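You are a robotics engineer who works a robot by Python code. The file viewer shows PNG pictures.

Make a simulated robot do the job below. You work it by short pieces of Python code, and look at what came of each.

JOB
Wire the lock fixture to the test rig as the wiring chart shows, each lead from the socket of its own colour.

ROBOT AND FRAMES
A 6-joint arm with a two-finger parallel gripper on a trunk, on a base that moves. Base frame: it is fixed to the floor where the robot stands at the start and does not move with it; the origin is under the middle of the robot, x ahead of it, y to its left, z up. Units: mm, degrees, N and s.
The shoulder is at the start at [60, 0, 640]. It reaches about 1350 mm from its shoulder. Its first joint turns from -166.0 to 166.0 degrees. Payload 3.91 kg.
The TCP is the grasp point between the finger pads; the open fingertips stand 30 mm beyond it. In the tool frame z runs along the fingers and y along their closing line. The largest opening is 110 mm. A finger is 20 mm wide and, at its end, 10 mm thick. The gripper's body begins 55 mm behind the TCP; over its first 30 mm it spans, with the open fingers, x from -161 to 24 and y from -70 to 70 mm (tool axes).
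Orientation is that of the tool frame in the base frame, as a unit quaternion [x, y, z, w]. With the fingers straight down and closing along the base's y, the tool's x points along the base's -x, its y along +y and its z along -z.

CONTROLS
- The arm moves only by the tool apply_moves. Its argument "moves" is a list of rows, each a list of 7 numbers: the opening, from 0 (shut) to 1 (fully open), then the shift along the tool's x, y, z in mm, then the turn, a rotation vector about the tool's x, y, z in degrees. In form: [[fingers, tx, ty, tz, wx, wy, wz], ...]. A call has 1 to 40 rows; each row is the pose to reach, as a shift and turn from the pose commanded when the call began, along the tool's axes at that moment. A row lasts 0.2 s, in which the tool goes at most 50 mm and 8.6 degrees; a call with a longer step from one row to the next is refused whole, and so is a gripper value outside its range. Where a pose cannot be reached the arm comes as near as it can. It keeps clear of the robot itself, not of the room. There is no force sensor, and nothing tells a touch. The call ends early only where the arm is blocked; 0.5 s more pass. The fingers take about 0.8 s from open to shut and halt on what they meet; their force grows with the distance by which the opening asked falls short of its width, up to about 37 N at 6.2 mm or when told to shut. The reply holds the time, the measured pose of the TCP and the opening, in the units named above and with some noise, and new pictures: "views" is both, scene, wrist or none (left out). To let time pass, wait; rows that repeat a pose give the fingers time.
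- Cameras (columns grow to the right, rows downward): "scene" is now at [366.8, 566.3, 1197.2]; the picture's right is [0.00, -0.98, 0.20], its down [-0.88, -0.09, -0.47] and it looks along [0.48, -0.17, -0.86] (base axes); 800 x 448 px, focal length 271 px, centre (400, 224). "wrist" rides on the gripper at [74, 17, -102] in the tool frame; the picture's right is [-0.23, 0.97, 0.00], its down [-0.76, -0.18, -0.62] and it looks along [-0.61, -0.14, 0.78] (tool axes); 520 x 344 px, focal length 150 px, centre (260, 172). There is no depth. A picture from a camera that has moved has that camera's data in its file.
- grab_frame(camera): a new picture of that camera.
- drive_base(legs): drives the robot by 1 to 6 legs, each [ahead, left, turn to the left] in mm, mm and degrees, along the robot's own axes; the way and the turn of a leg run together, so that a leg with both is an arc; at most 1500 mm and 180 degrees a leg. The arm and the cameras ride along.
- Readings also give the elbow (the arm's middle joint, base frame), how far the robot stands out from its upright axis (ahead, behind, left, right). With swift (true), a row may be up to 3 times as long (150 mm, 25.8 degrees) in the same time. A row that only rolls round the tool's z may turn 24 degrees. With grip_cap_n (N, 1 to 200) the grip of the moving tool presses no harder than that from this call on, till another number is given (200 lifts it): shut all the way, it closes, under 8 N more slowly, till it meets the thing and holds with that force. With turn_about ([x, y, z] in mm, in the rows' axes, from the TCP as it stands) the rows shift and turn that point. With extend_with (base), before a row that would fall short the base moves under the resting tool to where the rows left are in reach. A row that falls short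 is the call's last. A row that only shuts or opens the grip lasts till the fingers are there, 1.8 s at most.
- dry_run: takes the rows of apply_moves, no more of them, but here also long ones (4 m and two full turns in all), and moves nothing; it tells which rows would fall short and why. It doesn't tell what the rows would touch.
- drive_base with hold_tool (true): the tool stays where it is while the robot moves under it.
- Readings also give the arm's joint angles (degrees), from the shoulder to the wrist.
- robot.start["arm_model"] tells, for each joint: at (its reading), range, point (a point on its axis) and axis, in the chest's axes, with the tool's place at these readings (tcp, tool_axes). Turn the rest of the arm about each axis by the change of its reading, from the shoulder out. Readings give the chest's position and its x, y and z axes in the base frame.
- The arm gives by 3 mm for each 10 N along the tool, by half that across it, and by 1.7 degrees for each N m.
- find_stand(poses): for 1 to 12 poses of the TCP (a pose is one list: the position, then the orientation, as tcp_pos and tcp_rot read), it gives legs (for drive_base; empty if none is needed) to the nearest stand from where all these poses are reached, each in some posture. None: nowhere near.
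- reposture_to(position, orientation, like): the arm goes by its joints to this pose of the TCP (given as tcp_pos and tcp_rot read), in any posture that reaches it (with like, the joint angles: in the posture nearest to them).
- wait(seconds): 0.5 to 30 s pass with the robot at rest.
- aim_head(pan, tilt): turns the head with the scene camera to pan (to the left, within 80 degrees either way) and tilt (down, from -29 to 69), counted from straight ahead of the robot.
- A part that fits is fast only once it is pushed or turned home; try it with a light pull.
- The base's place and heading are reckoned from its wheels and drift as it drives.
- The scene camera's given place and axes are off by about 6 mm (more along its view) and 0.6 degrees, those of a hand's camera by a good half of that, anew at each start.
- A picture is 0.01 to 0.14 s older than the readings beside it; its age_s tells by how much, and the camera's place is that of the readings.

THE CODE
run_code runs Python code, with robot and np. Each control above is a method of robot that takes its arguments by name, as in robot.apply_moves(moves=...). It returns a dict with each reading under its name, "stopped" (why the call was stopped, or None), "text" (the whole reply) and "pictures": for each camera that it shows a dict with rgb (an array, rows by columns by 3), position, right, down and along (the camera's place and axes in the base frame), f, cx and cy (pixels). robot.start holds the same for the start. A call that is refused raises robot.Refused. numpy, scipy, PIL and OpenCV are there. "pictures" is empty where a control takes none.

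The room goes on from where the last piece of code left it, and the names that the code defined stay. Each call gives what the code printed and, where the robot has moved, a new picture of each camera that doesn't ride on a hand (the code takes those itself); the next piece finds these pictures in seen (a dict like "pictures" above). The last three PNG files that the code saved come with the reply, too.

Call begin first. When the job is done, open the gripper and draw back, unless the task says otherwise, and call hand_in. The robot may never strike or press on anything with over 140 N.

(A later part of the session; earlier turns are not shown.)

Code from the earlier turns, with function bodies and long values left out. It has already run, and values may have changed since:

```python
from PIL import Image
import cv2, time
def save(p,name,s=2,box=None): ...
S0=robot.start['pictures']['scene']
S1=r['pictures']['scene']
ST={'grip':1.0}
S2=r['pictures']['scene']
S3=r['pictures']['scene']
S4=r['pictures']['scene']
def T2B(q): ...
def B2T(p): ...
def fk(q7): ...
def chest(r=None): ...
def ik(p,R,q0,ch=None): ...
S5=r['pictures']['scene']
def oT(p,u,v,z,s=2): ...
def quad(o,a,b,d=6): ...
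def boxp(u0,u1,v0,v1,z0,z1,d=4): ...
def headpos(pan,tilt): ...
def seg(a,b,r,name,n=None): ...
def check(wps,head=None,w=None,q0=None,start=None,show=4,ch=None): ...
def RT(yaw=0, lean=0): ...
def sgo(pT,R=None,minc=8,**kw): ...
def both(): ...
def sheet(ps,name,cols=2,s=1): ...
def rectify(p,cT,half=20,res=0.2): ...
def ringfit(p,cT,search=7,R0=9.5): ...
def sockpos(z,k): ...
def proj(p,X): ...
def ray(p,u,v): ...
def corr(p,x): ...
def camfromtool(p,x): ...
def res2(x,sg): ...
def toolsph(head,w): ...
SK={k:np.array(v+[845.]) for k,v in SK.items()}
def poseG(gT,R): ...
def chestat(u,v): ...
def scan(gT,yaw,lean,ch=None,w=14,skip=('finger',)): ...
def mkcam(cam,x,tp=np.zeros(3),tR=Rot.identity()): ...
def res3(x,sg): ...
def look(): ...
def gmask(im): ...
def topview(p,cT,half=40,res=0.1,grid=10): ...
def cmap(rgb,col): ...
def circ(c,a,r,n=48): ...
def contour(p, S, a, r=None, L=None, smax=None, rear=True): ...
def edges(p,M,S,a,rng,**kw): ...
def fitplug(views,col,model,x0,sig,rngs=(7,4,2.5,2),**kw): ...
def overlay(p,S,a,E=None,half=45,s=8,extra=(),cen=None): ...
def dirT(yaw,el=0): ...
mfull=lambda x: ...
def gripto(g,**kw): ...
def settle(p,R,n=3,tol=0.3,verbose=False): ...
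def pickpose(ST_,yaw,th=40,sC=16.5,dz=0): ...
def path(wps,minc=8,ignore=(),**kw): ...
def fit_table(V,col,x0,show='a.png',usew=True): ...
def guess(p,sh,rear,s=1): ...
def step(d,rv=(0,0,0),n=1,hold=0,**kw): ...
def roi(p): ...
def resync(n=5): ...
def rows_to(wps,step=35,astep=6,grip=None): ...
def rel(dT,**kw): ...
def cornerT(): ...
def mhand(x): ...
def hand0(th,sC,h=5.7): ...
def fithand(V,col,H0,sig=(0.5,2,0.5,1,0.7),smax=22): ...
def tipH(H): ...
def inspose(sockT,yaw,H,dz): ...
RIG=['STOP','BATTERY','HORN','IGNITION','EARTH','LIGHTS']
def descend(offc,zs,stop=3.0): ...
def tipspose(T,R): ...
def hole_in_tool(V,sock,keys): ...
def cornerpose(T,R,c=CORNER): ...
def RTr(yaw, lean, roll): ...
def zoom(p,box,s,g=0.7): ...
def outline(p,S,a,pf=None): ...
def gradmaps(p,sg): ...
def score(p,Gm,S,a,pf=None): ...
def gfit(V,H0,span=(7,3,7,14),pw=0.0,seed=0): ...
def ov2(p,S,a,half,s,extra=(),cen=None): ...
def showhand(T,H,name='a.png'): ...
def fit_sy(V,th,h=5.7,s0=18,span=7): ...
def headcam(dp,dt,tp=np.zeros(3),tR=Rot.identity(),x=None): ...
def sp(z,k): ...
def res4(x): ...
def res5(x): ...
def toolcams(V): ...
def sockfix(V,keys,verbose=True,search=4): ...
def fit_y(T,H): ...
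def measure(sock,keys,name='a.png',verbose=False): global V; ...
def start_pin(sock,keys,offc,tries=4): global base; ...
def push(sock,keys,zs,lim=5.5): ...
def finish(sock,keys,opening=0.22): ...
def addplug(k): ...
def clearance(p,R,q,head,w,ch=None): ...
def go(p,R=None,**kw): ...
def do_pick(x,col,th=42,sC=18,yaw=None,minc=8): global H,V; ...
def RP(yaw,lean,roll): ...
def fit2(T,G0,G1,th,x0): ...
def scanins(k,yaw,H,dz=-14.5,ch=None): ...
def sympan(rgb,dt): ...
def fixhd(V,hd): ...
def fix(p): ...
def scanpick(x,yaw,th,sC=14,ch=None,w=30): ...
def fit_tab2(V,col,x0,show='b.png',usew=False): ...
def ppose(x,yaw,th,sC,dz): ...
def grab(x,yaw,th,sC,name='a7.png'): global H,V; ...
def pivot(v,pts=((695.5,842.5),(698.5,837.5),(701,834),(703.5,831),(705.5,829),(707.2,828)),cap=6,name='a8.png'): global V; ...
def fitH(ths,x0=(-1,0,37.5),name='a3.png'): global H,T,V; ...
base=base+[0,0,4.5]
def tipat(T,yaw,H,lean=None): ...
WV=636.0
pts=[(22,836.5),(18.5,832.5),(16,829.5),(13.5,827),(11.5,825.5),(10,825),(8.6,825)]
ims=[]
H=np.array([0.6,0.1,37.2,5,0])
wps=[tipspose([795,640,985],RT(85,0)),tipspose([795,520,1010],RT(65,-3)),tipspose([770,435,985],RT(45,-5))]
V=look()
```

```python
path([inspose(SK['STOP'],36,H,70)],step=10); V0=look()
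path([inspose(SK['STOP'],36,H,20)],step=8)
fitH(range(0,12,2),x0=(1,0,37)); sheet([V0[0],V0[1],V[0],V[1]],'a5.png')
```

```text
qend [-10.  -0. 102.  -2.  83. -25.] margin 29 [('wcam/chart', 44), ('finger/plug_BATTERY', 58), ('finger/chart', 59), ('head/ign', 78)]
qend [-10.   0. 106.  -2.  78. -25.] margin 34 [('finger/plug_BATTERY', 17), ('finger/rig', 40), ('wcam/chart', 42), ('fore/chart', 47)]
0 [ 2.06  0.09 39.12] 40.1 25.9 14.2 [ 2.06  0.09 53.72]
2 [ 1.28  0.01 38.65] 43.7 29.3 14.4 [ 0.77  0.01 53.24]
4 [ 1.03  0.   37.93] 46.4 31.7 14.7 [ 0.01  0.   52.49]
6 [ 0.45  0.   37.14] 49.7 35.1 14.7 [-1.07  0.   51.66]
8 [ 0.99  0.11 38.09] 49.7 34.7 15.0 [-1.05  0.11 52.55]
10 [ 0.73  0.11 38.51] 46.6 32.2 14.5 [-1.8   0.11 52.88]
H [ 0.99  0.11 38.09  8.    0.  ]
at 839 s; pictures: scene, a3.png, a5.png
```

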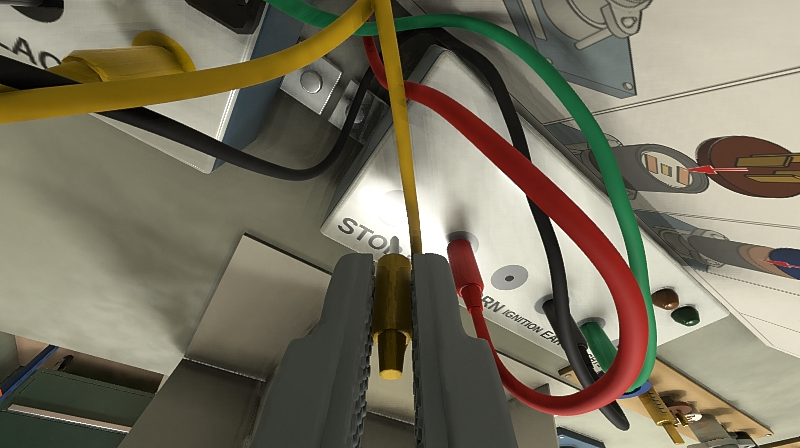

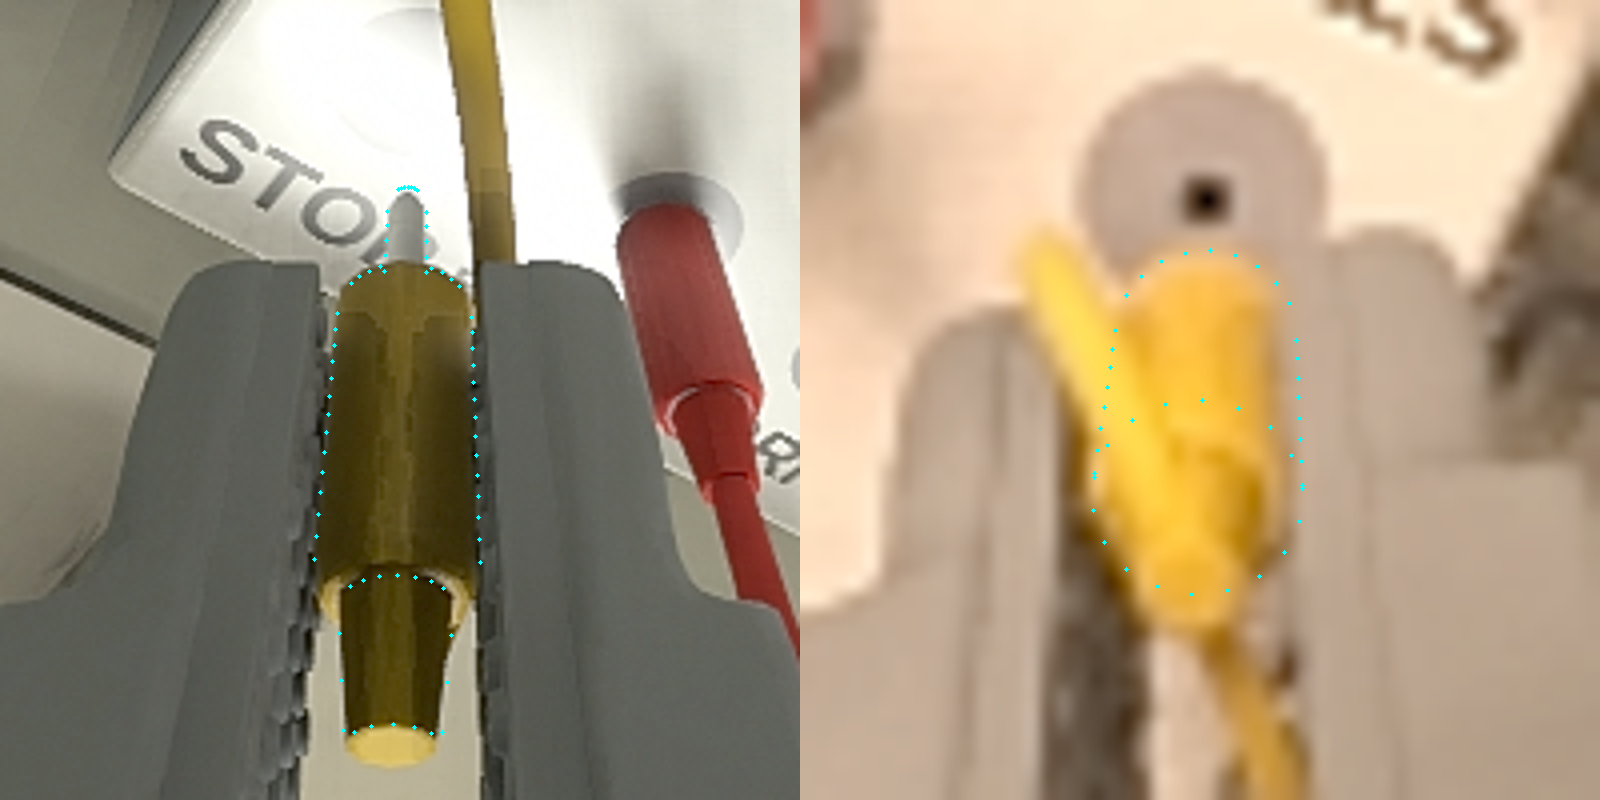

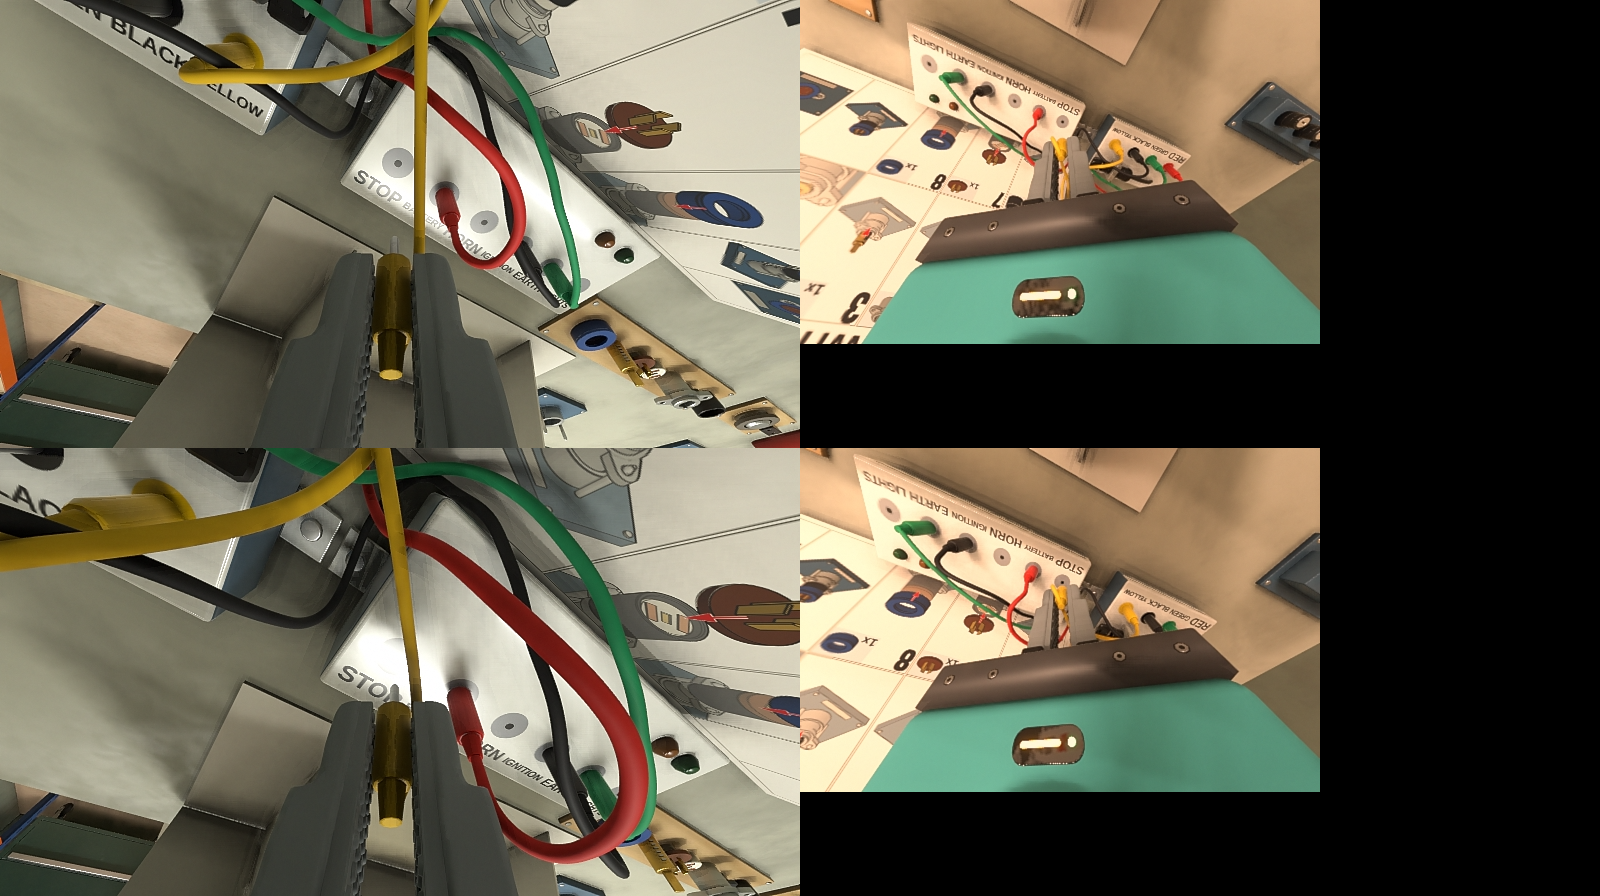

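```python
H=np.array([0.65,0.05,37.4,6.5,0])
for yaw in (45,52,60): scanins('STOP',yaw,H)
path([inspose(SK['STOP'],52,H,20),inspose(SK['STOP'],52,H,8)],step=5,astep=3)
off,offc=measure('STOP',RIG,'a4.png',True)
```

```text
STOP 45 q[-11, 2, 109, -4, 75, -33] m38 wcam/chart 21 fore/chart 23 head/lock 29 head/plug_yellow 37
STOP 52 q[-11, 1, 109, -5, 75, -40] m38 wcam/chart 21 fore/chart 22 head/lock 28 head/plug_yellow 31
STOP 60 q[-11, 1, 109, -5, 74, -47] m38 wcam/chart 21 fore/chart 21 head/plug_yellow 27 head/lock 28
qend [-11.   1. 107.  -4.  77. -40.] margin 37 [('finger/plug_BATTERY', 17), ('finger/rig', 28), ('fore/chart', 38), ('wcam/chart', 44)]
   scene STOP [ 0.3  -0.21] r 9.55 inl 0.61
   scene HORN [ 0.17 -0.76] r 9.66 inl 0.76
   scene IGNITION [ 0.19 -1.09] r 9.63 inl 0.78
   wrist BATTERY [ 0.31 -0.33] r 9.45 inl 0.77
   wrist HORN [ 0.22 -0.26] r 9.35 inl 1.00
   wrist IGNITION [ 0.33 -0.09] r 9.47 inl 0.77
   wrist EARTH [ 0.36 -0.04] r 9.46 inl 0.78
  fix [-0.2   0.1   0.12  0.08  0.01 -0.05 -0.04 -0.05] n 7 rms 0.44894042207721463
tip-hole [-0.94  0.62  8.02] cmd [-0.7   0.43  8.05] axis [ 0. -0. -1.] rings (3, 4) y 0.15 hd [-0.04  0.21]
at 842 s; pictures: scene, a4.png
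```

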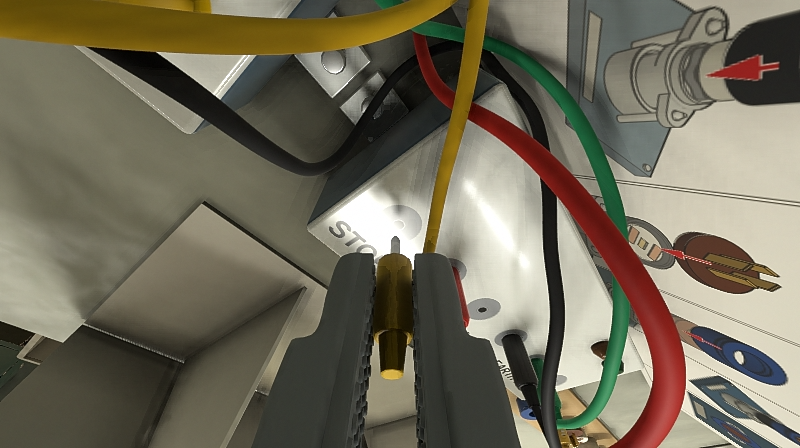

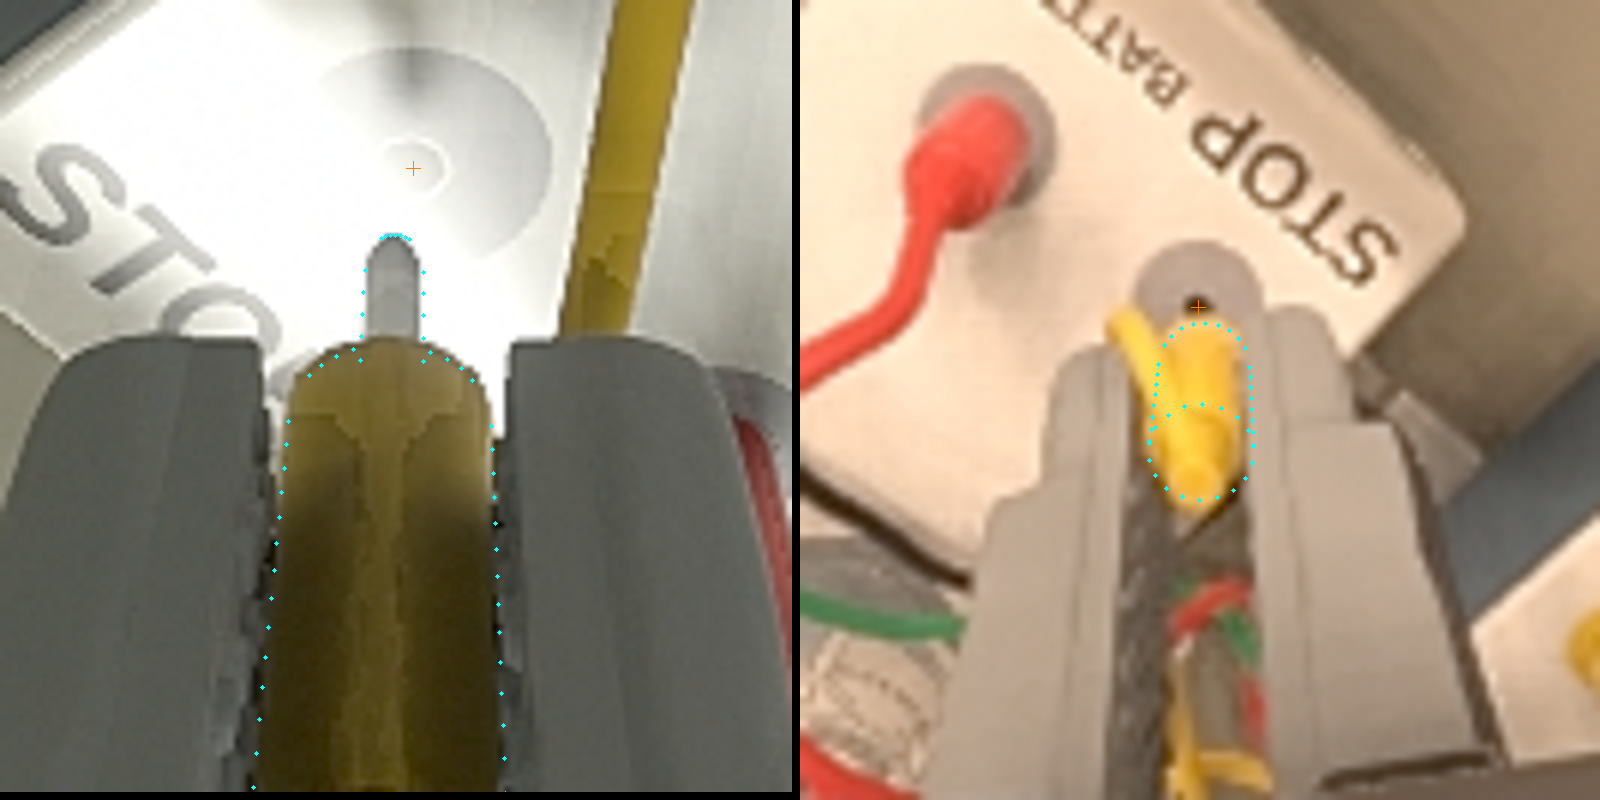

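```python
ok=start_pin('STOP',RIG,offc,tries=2); print(ok)
if ok: push('STOP',RIG,(-8,-13))
```

```text
tip-hole [-0.38 -0.32  2.4 ] cmd [-0.15 -0.49  2.2 ] axis [ 0.   -0.01 -1.  ] rings (2, 4) y 0.15 hd [-0.03  0.15]
err [-0.22  1.21  2.37] tip-hole [-0.17  0.31 -3.43] cmd [-0.16 -0.03 -4.09] axis [-0. -0. -1.] rings (2, 4) y 0.25 hd [-0.06  0.11]
True
z -8 err [0.36 1.03 1.57] tip-hole [-0.17  0.32 -6.69] cmd [-0.29 -0.04 -7.24] axis [-0. -0. -1.] rings (2, 4) y 0.30 hd [-0.07  0.14]
z -13 err [-0.18 -0.01  4.47] tip-hole [-0.15  0.3  -8.99] cmd [ -0.09   0.3  -10.49] axis [-0.01 -0.   -1.  ] rings (2, 4) y 0.30 hd [-0.07  0.13]
at 847 s; pictures: scene, a.png
```

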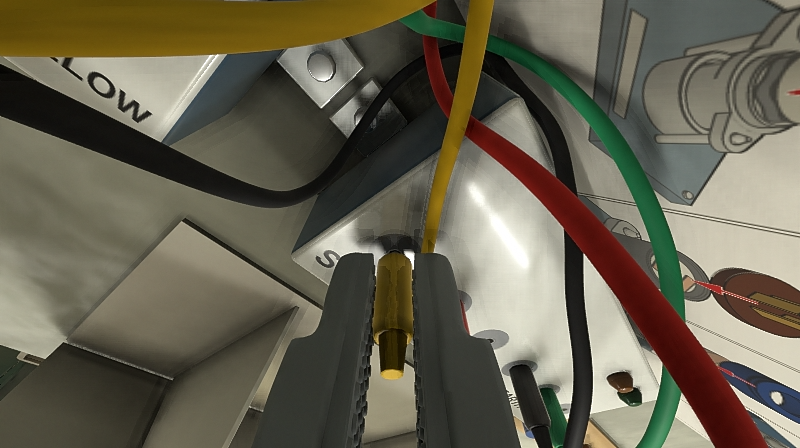

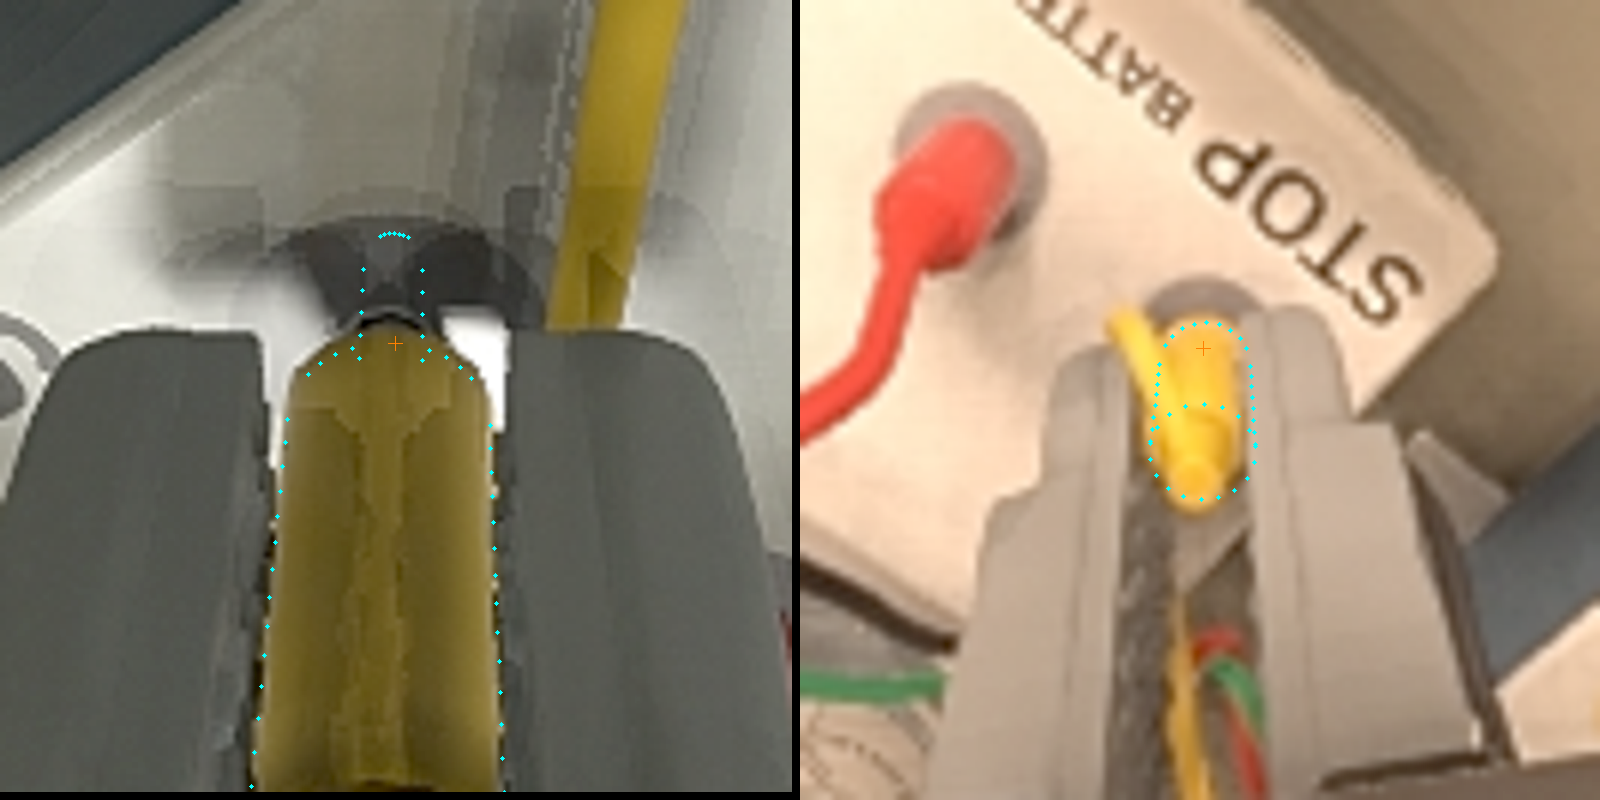

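```python
push('STOP',RIG,(-17,-19.5,-21),lim=6.0)
```

```text
z -17 err [0.54 0.1  4.57] tip-hole [ -0.23   0.44 -13.26] cmd [ -0.39   0.4  -14.83] axis [-0.01 -0.   -1.  ] rings (1, 4) y 0.30 hd [-0.08  0.1 ]
z -19.5 err [0.44 0.11 6.97] tip-hole [ -0.15   0.41 -13.22] cmd [ -0.34   0.34 -15.66] axis [-0.01 -0.   -1.  ] rings (1, 4) y 0.25 hd [-0.06  0.1 ]
at 849 s; pictures: scene, a.png
```

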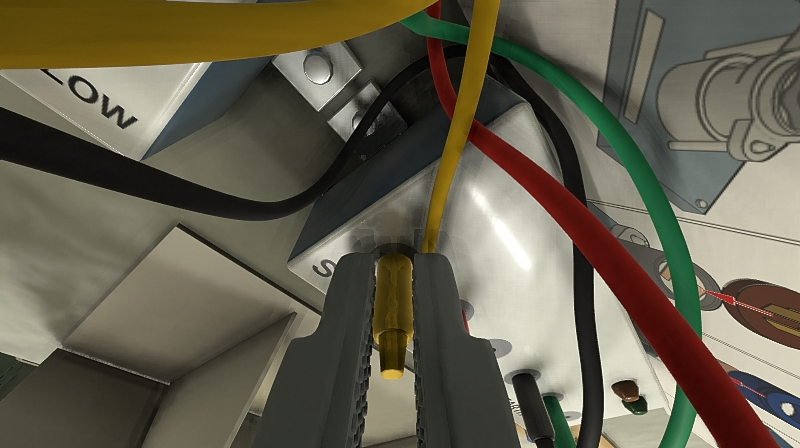

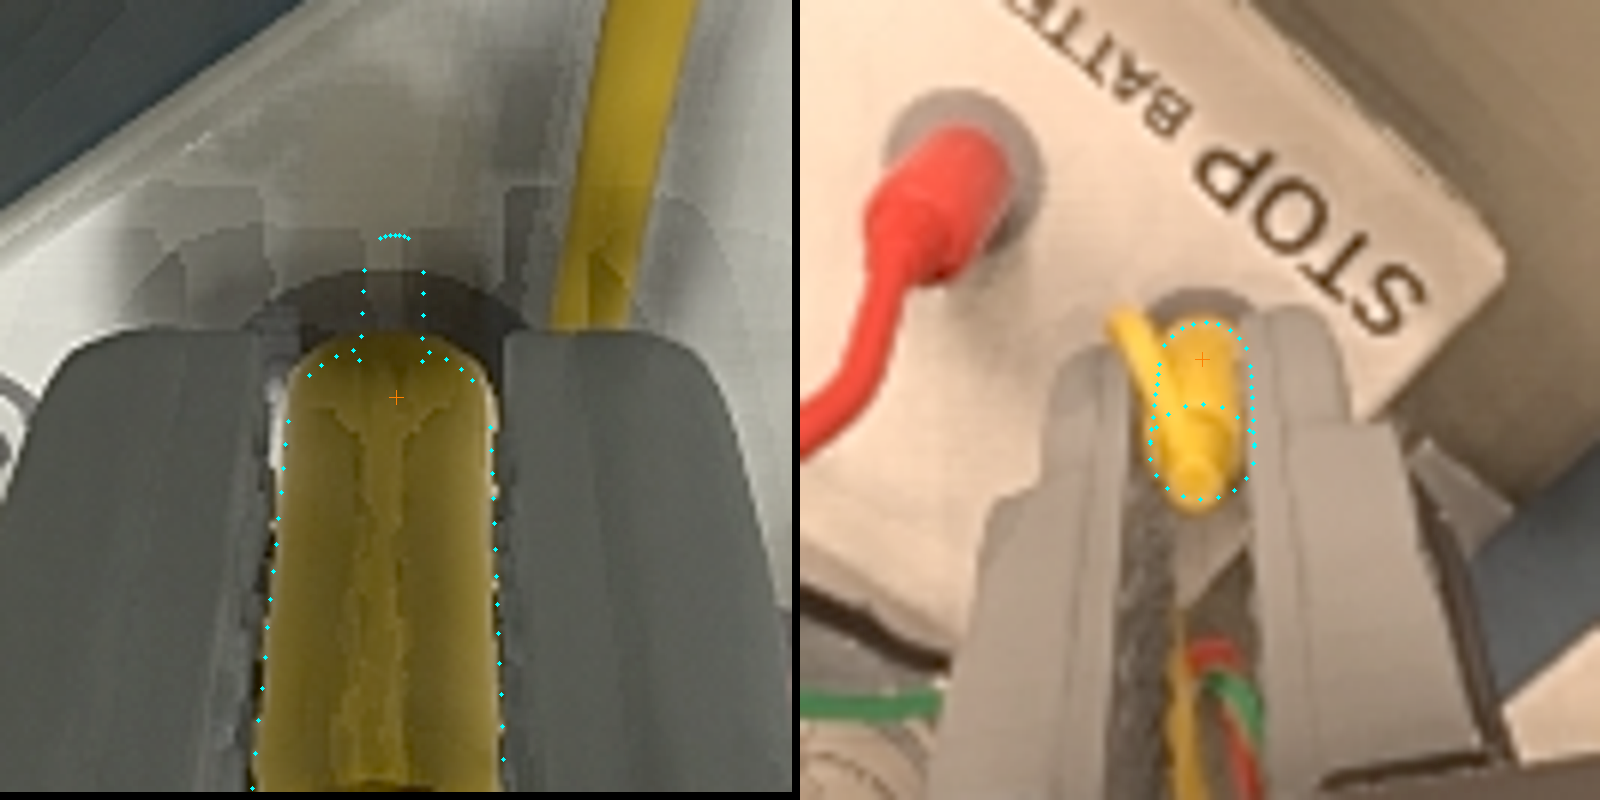

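```python
go(base+[0,0,-10.5],step=4,blend=0); print('pull',ST['err'],end=' '); measure('STOP',RIG,None)
go(base+[0,0,-17],step=4,blend=0); print('press',ST['err'],end=' '); measure('STOP',RIG,None)
go(base+[0,0,-13],step=4,blend=0)
gripto(0.16)
go(base+[0,0,-7],step=3,blend=0)
gripto(0.0); print(ST['w'])
o1,_=measure('STOP',RIG,None)
go(base+[0,0,-13],step=3,blend=0); print('press',ST['err'],end=' '); o2,_=measure('STOP',RIG,None)
print('moved',o2-o1)
go(base+[0,0,-4.5],step=3,blend=0); print('pull',ST['err'],end=' '); o3,_=measure('STOP',RIG,None)
go(base+[0,0,-11.5],step=3,blend=0); print('press',ST['err'],end=' '); o4,_=measure('STOP',RIG,None)
go(base+[0,0,-8],step=3,blend=0)
gripto(0.18)
rel([0,0,35],step=6); addplug('STOP')
V=look(); save(V[1],'w.png',2)
```

```text
pull [ 0.54  0.1  -1.93] tip-hole [ -0.2    0.45 -13.29] cmd [ -0.35   0.41 -12.62] axis [-0. -0. -1.] rings (1, 4) y 0.30 hd [-0.08  0.1 ]
press [0.13 0.05 4.57] tip-hole [ -0.14   0.41 -13.51] cmd [ -0.19   0.36 -15.11] axis [ 0. -0. -1.] rings (1, 4) y 0.30 hd [-0.08  0.12]
10.8
tip-hole [-0.05 -0.08 -7.24] cmd [-0.1   0.11 -7.09] axis [ 0.01 -0.   -1.  ] rings (2, 4) y 0.30 hd [-0.07  0.17]
press [ 0.1  -0.15  5.37] tip-hole [-0.31  0.12 -7.22] cmd [ 0.05 -0.09 -9.35] axis [ 0.   -0.01 -1.  ] rings (2, 4) y 0.30 hd [-0.06  0.14]
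moved [-0.26  0.2   0.02]
pull [-0.62  0.45 -2.43] tip-hole [-0.16  0.15 -7.22] cmd [ 0.1   0.03 -6.37] axis [-0. -0. -1.] rings (2, 4) y 0.35 hd [-0.07  0.15]
press [-0.72  0.47  4.57] tip-hole [-0.18  0.18 -7.1 ] cmd [ 0.07  0.02 -8.7 ] axis [-0. -0. -1.] rings (2, 4) y 0.35 hd [-0.07  0.14]
at 862 s; pictures: scene, w.png
```

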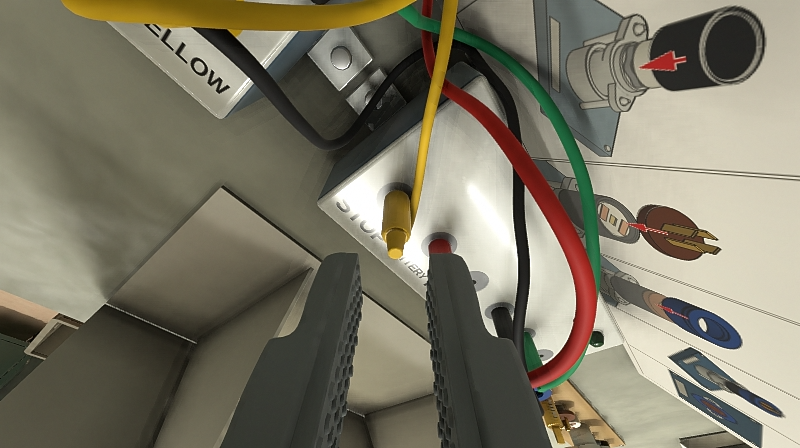

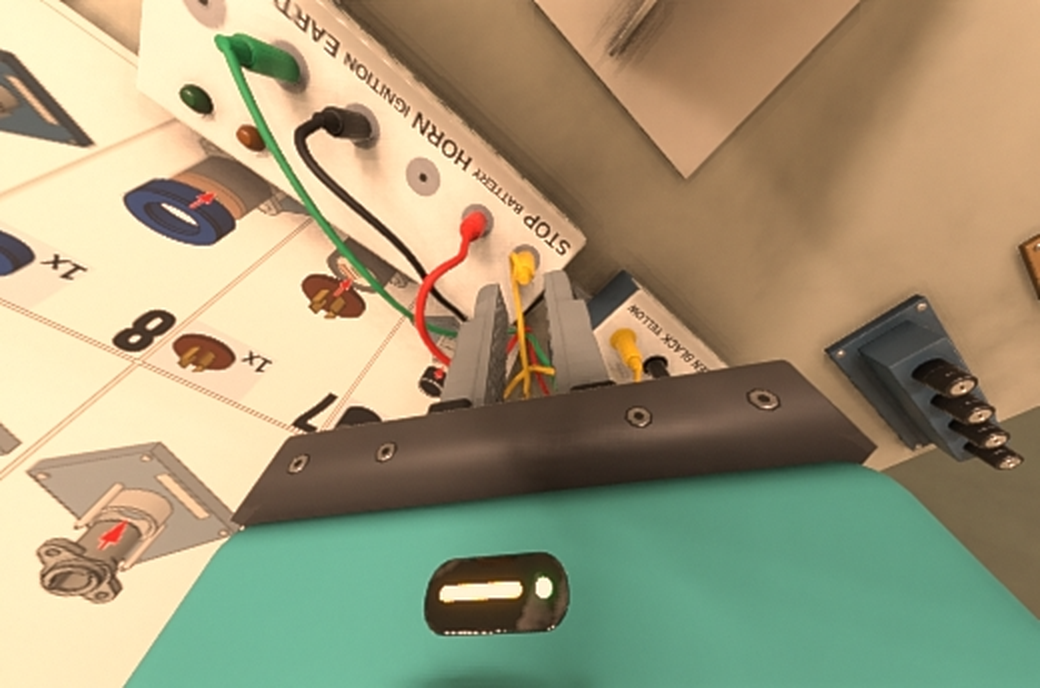

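```python
rel([0,0,60],step=8)
path([tipspose([755,440,1040],RT(52,-3)),tipspose([760,450,1100],RT(20,5))],step=20)
V=look(); save(V[0],'s.png',2); save(V[1],'w.png',2)
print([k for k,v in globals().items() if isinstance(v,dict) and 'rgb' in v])
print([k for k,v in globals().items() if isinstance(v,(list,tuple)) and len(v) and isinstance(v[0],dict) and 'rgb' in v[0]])
import os; print(sorted(f for f in os.listdir('.') if f.endswith('.png')))
```

```text
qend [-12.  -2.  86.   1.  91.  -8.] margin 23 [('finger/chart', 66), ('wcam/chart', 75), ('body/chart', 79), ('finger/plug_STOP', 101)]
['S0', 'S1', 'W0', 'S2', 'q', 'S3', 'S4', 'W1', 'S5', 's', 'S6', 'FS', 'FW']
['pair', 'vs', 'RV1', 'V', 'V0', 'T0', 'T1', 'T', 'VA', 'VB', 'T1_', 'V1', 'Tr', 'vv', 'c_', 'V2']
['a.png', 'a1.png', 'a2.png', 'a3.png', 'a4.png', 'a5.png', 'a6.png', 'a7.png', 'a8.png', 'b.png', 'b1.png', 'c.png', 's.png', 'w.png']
at 868 s; pictures: scene, s.png, w.png
```

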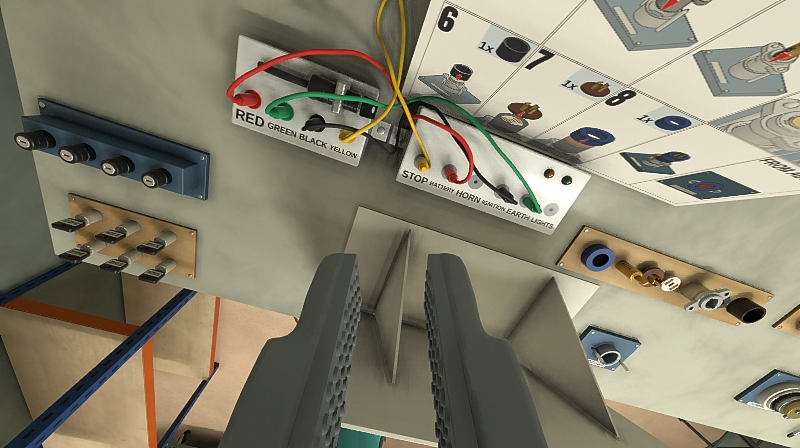

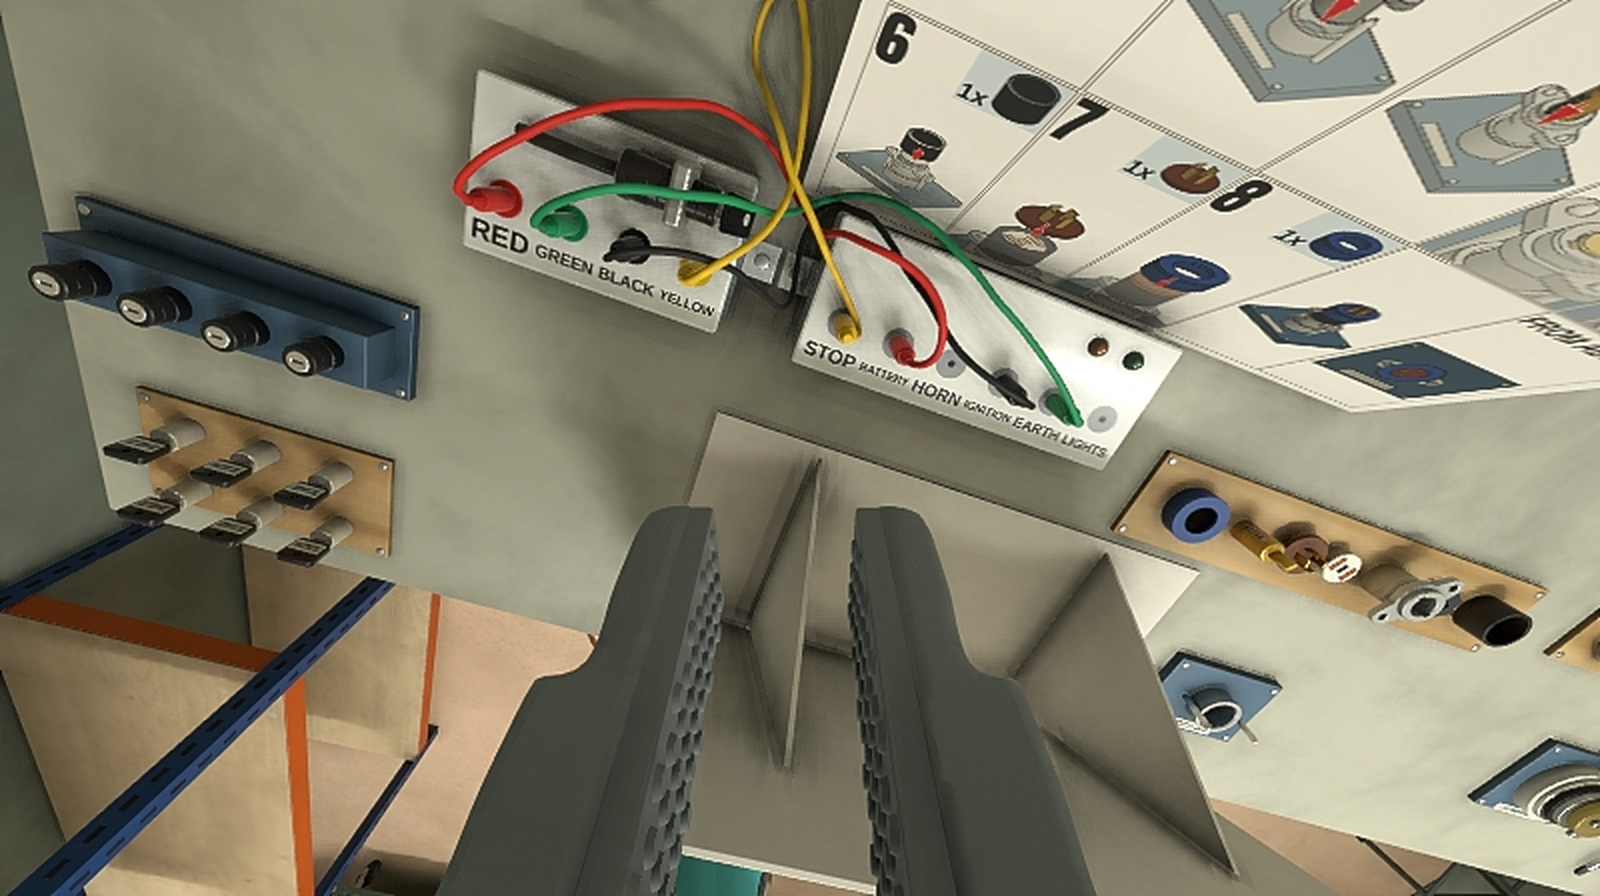

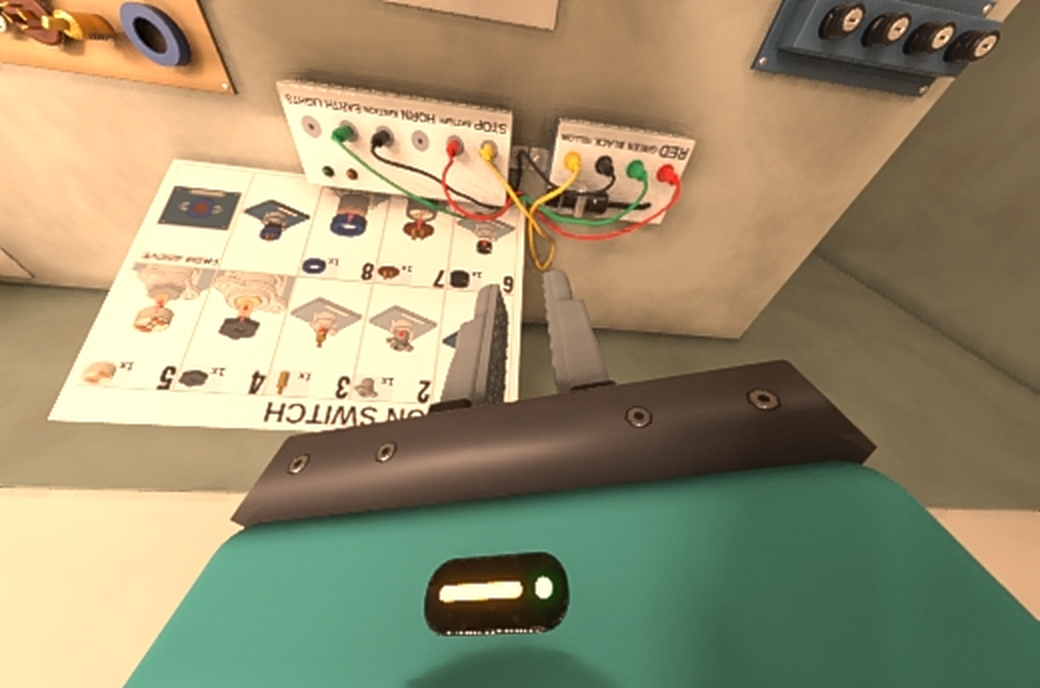

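```python
sheet([S0,S1,S2,S3,S4,S5],'a5.png',cols=2)
wps=[tipspose([735,540,1060],RT(90,-5)),tipspose([700,560,990],RT(135,-25)),tipspose([690,545,905],RT(140,-42)),tipspose([690,540,872],RT(138,-45))]
check(wps,show=6)
```

```text
qend [-40.  -6.   0. 121. -50.  67. -76.] jointmargin 21 idx 5 jump 7 [('finger/lockbox', 30), ('head/blue', 33), ('finger/plug_black', 39), ('finger/plug_green', 47), ('wcam/chart', 51), ('finger/plug_yellow', 54)]
at 868 s; pictures: a5.png
```

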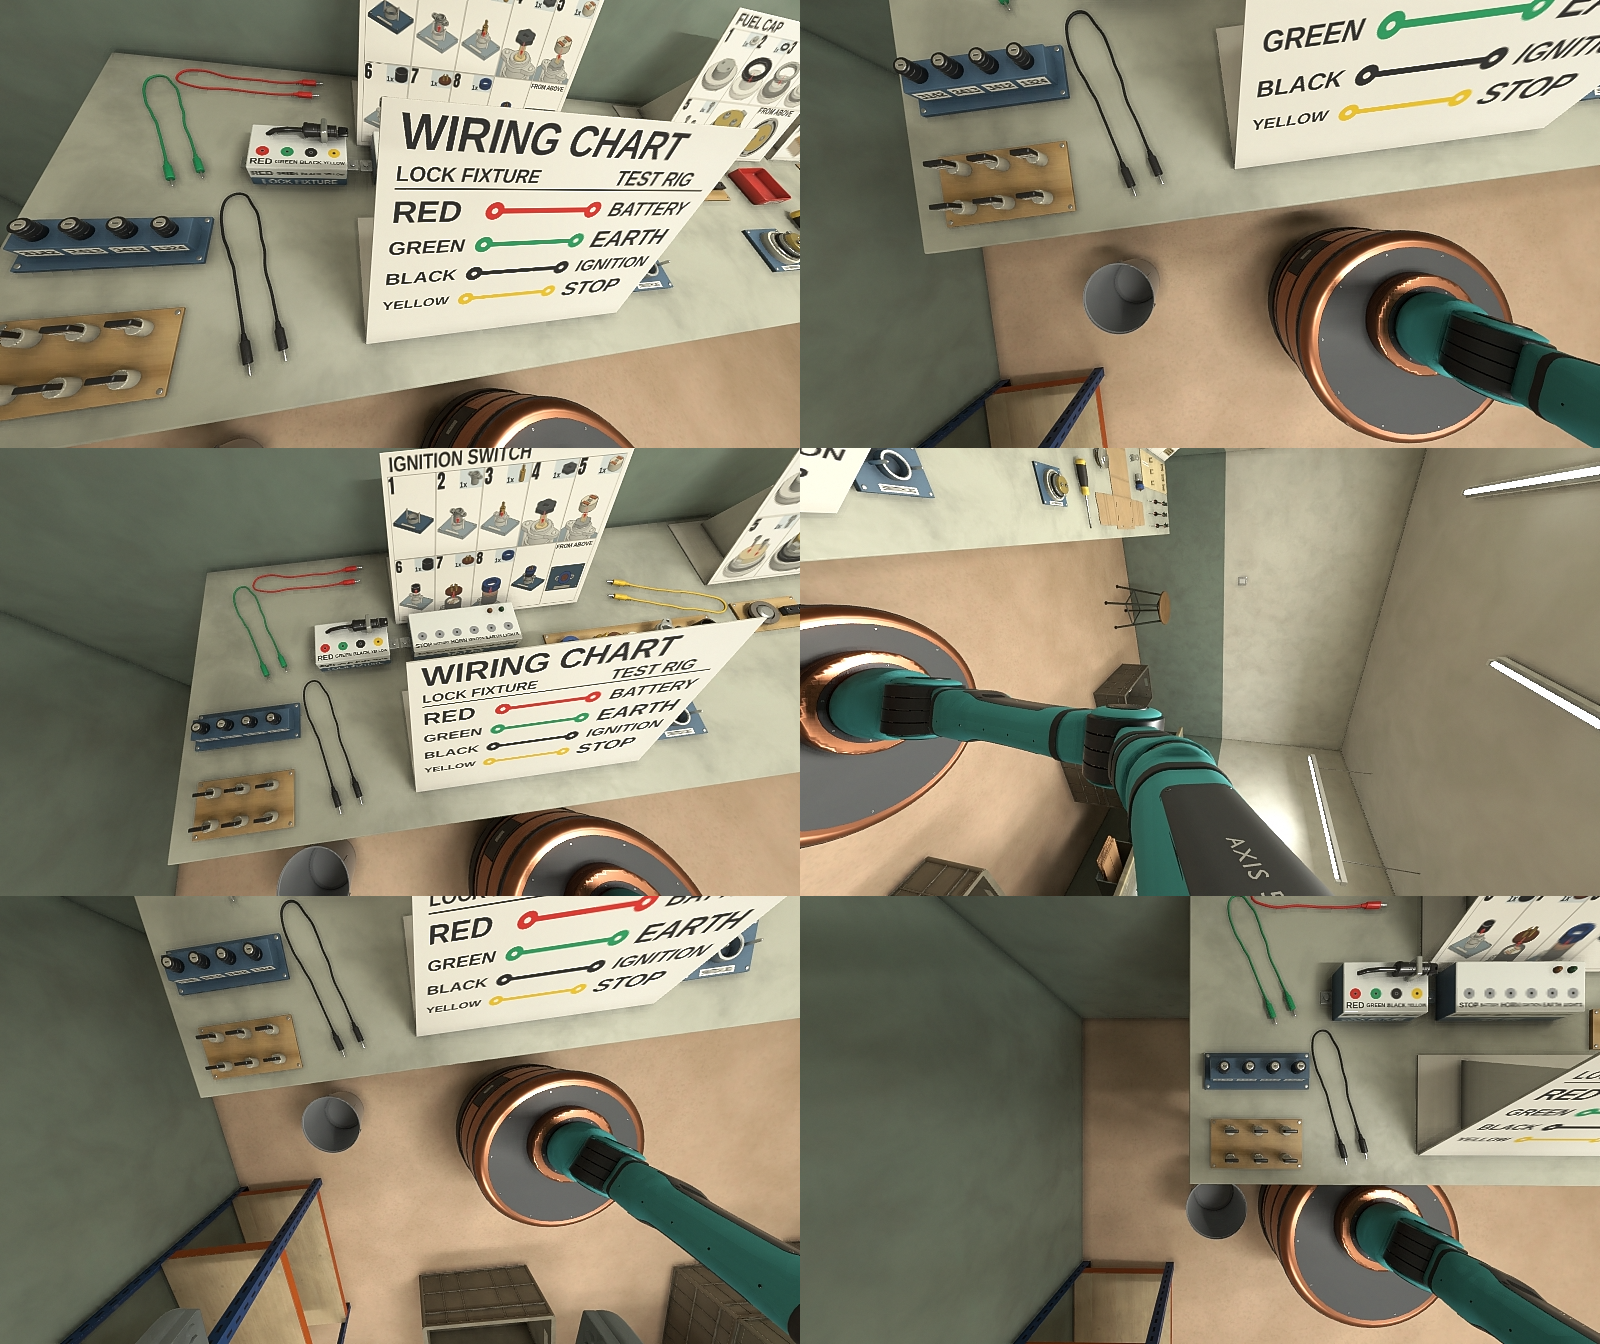

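```python
gripto(0.1)
wps=[tipspose([735,540,1060],RT(90,-5)),tipspose([695,560,990],RT(138,-25)),tipspose([695,545,920],RT(148,-40)),tipspose([698,535,880],RT(152,-44))]
path(wps,step=15,minc=20)
V=look(); save(V[0],'s.png',3,(0,120,400,400)); save(V[0],'b.png',3,(400,60,800,340))
im=zoom(V[0],(0,120,400,400),4)
for k in ['STOP','BATTERY','IGNITION','EARTH']:
    for dz in (0,27,37):
        uv=(proj(V[0],T2B(SK[k]+[0,0,dz]))-[0,120])*4; cv2.drawMarker(im,(int(uv[0]),int(uv[1])),(0,255,255),cv2.MARKER_CROSS,16,1)
Image.fromarray(im).save('s.png')
```

```text
qend [-38. -10. 124. -50.  56. -89.] margin 21 [('finger/lockbox', 36), ('finger/plug_black', 36), ('body/chart', 42), ('wcam/chart', 43)]
at 877 s; pictures: scene, b.png, s.png
```

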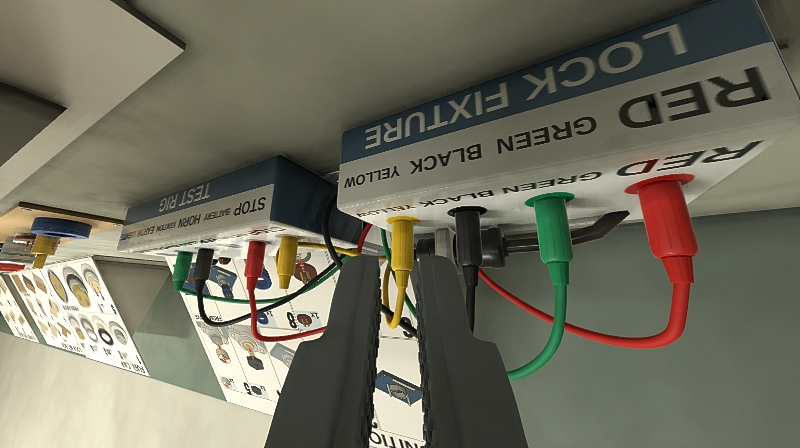

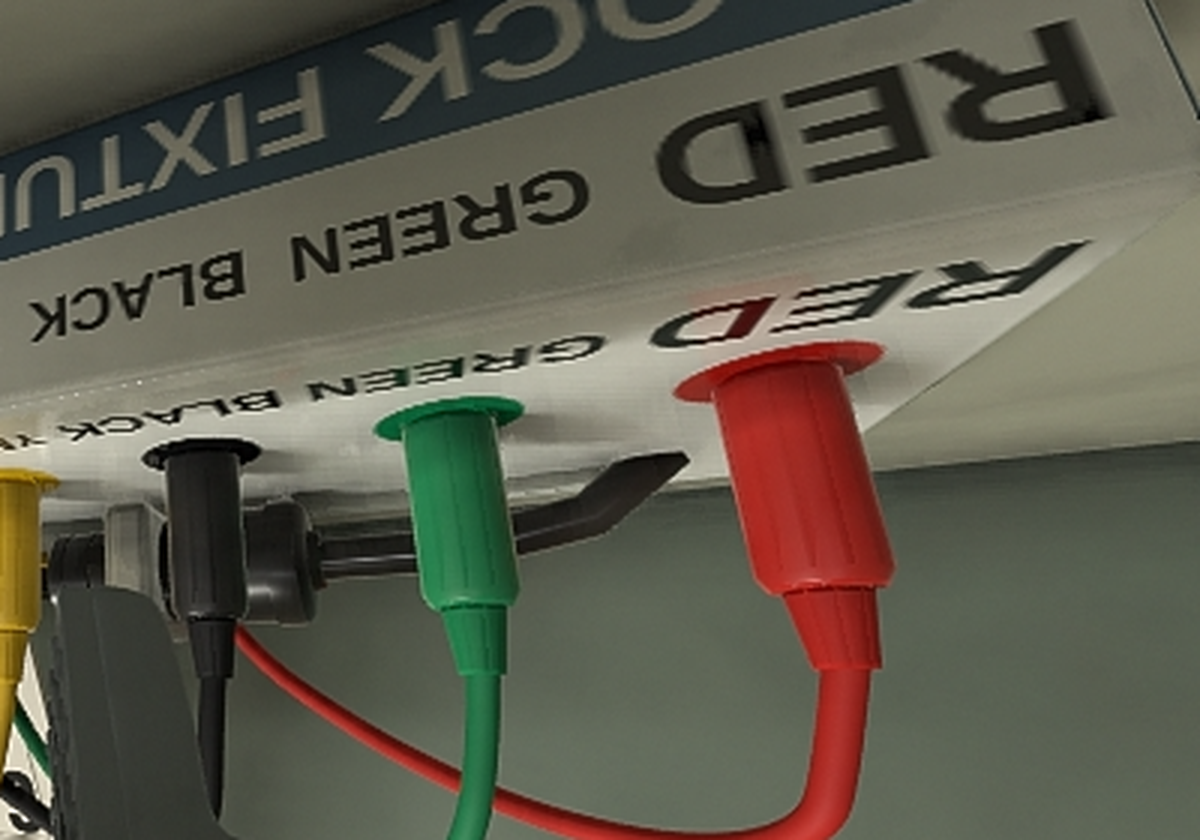

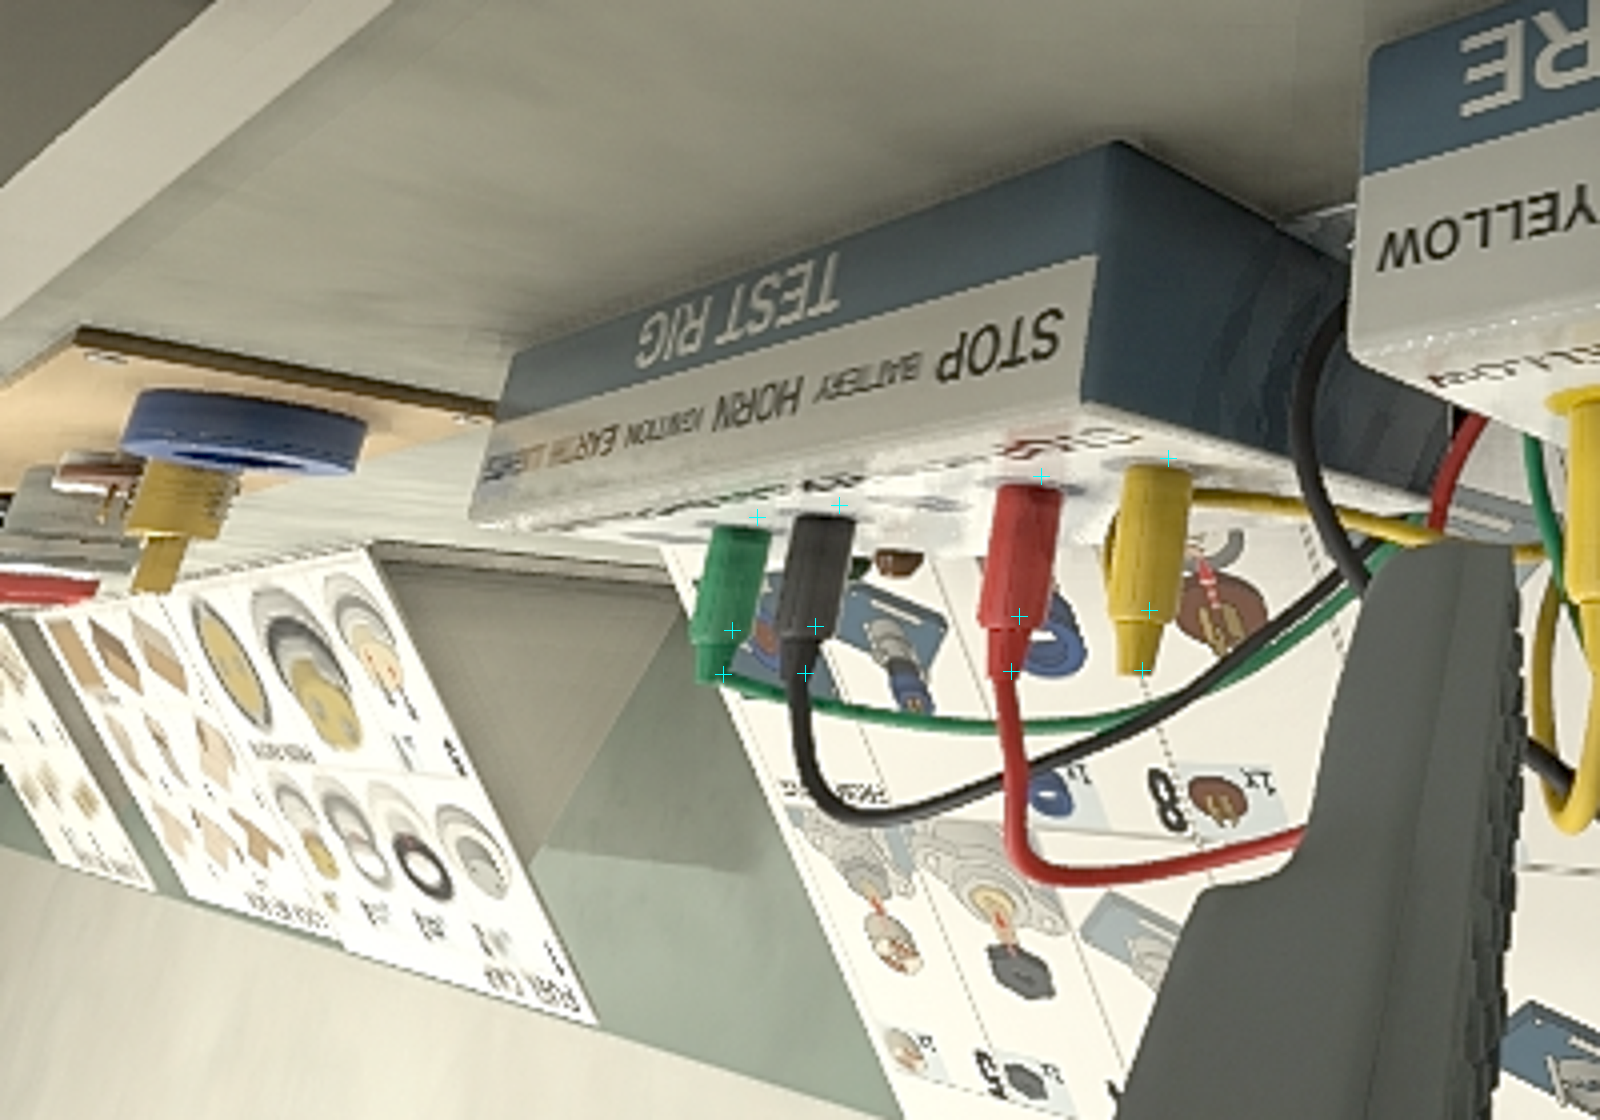

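```python
wps=[tipspose([695,545,920],RT(148,-40)),tipspose([690,570,1010],RT(138,-25)),tipspose([690,580,1130],RT(80,0)),tipspose([660,560,1220],RT(0,25))]
path(wps,step=18,minc=20)
gripto(1.0); robot.wait(seconds=2)
V=look(); save(V[0],'s.png',2); save(V[1],'w.png',2); print(ST['w'],B2T(ST['p']))
```

```text
qend [-32. -11.  84. -13.  85.  30.] margin 16 [('body/chart', 43), ('wcam/chart', 44), ('finger/plug_black', 45), ('finger/plug_green', 53)]
110.1 [ 649.34  558.42 1247.5 ]
at 889 s; pictures: scene, s.png, w.png
```

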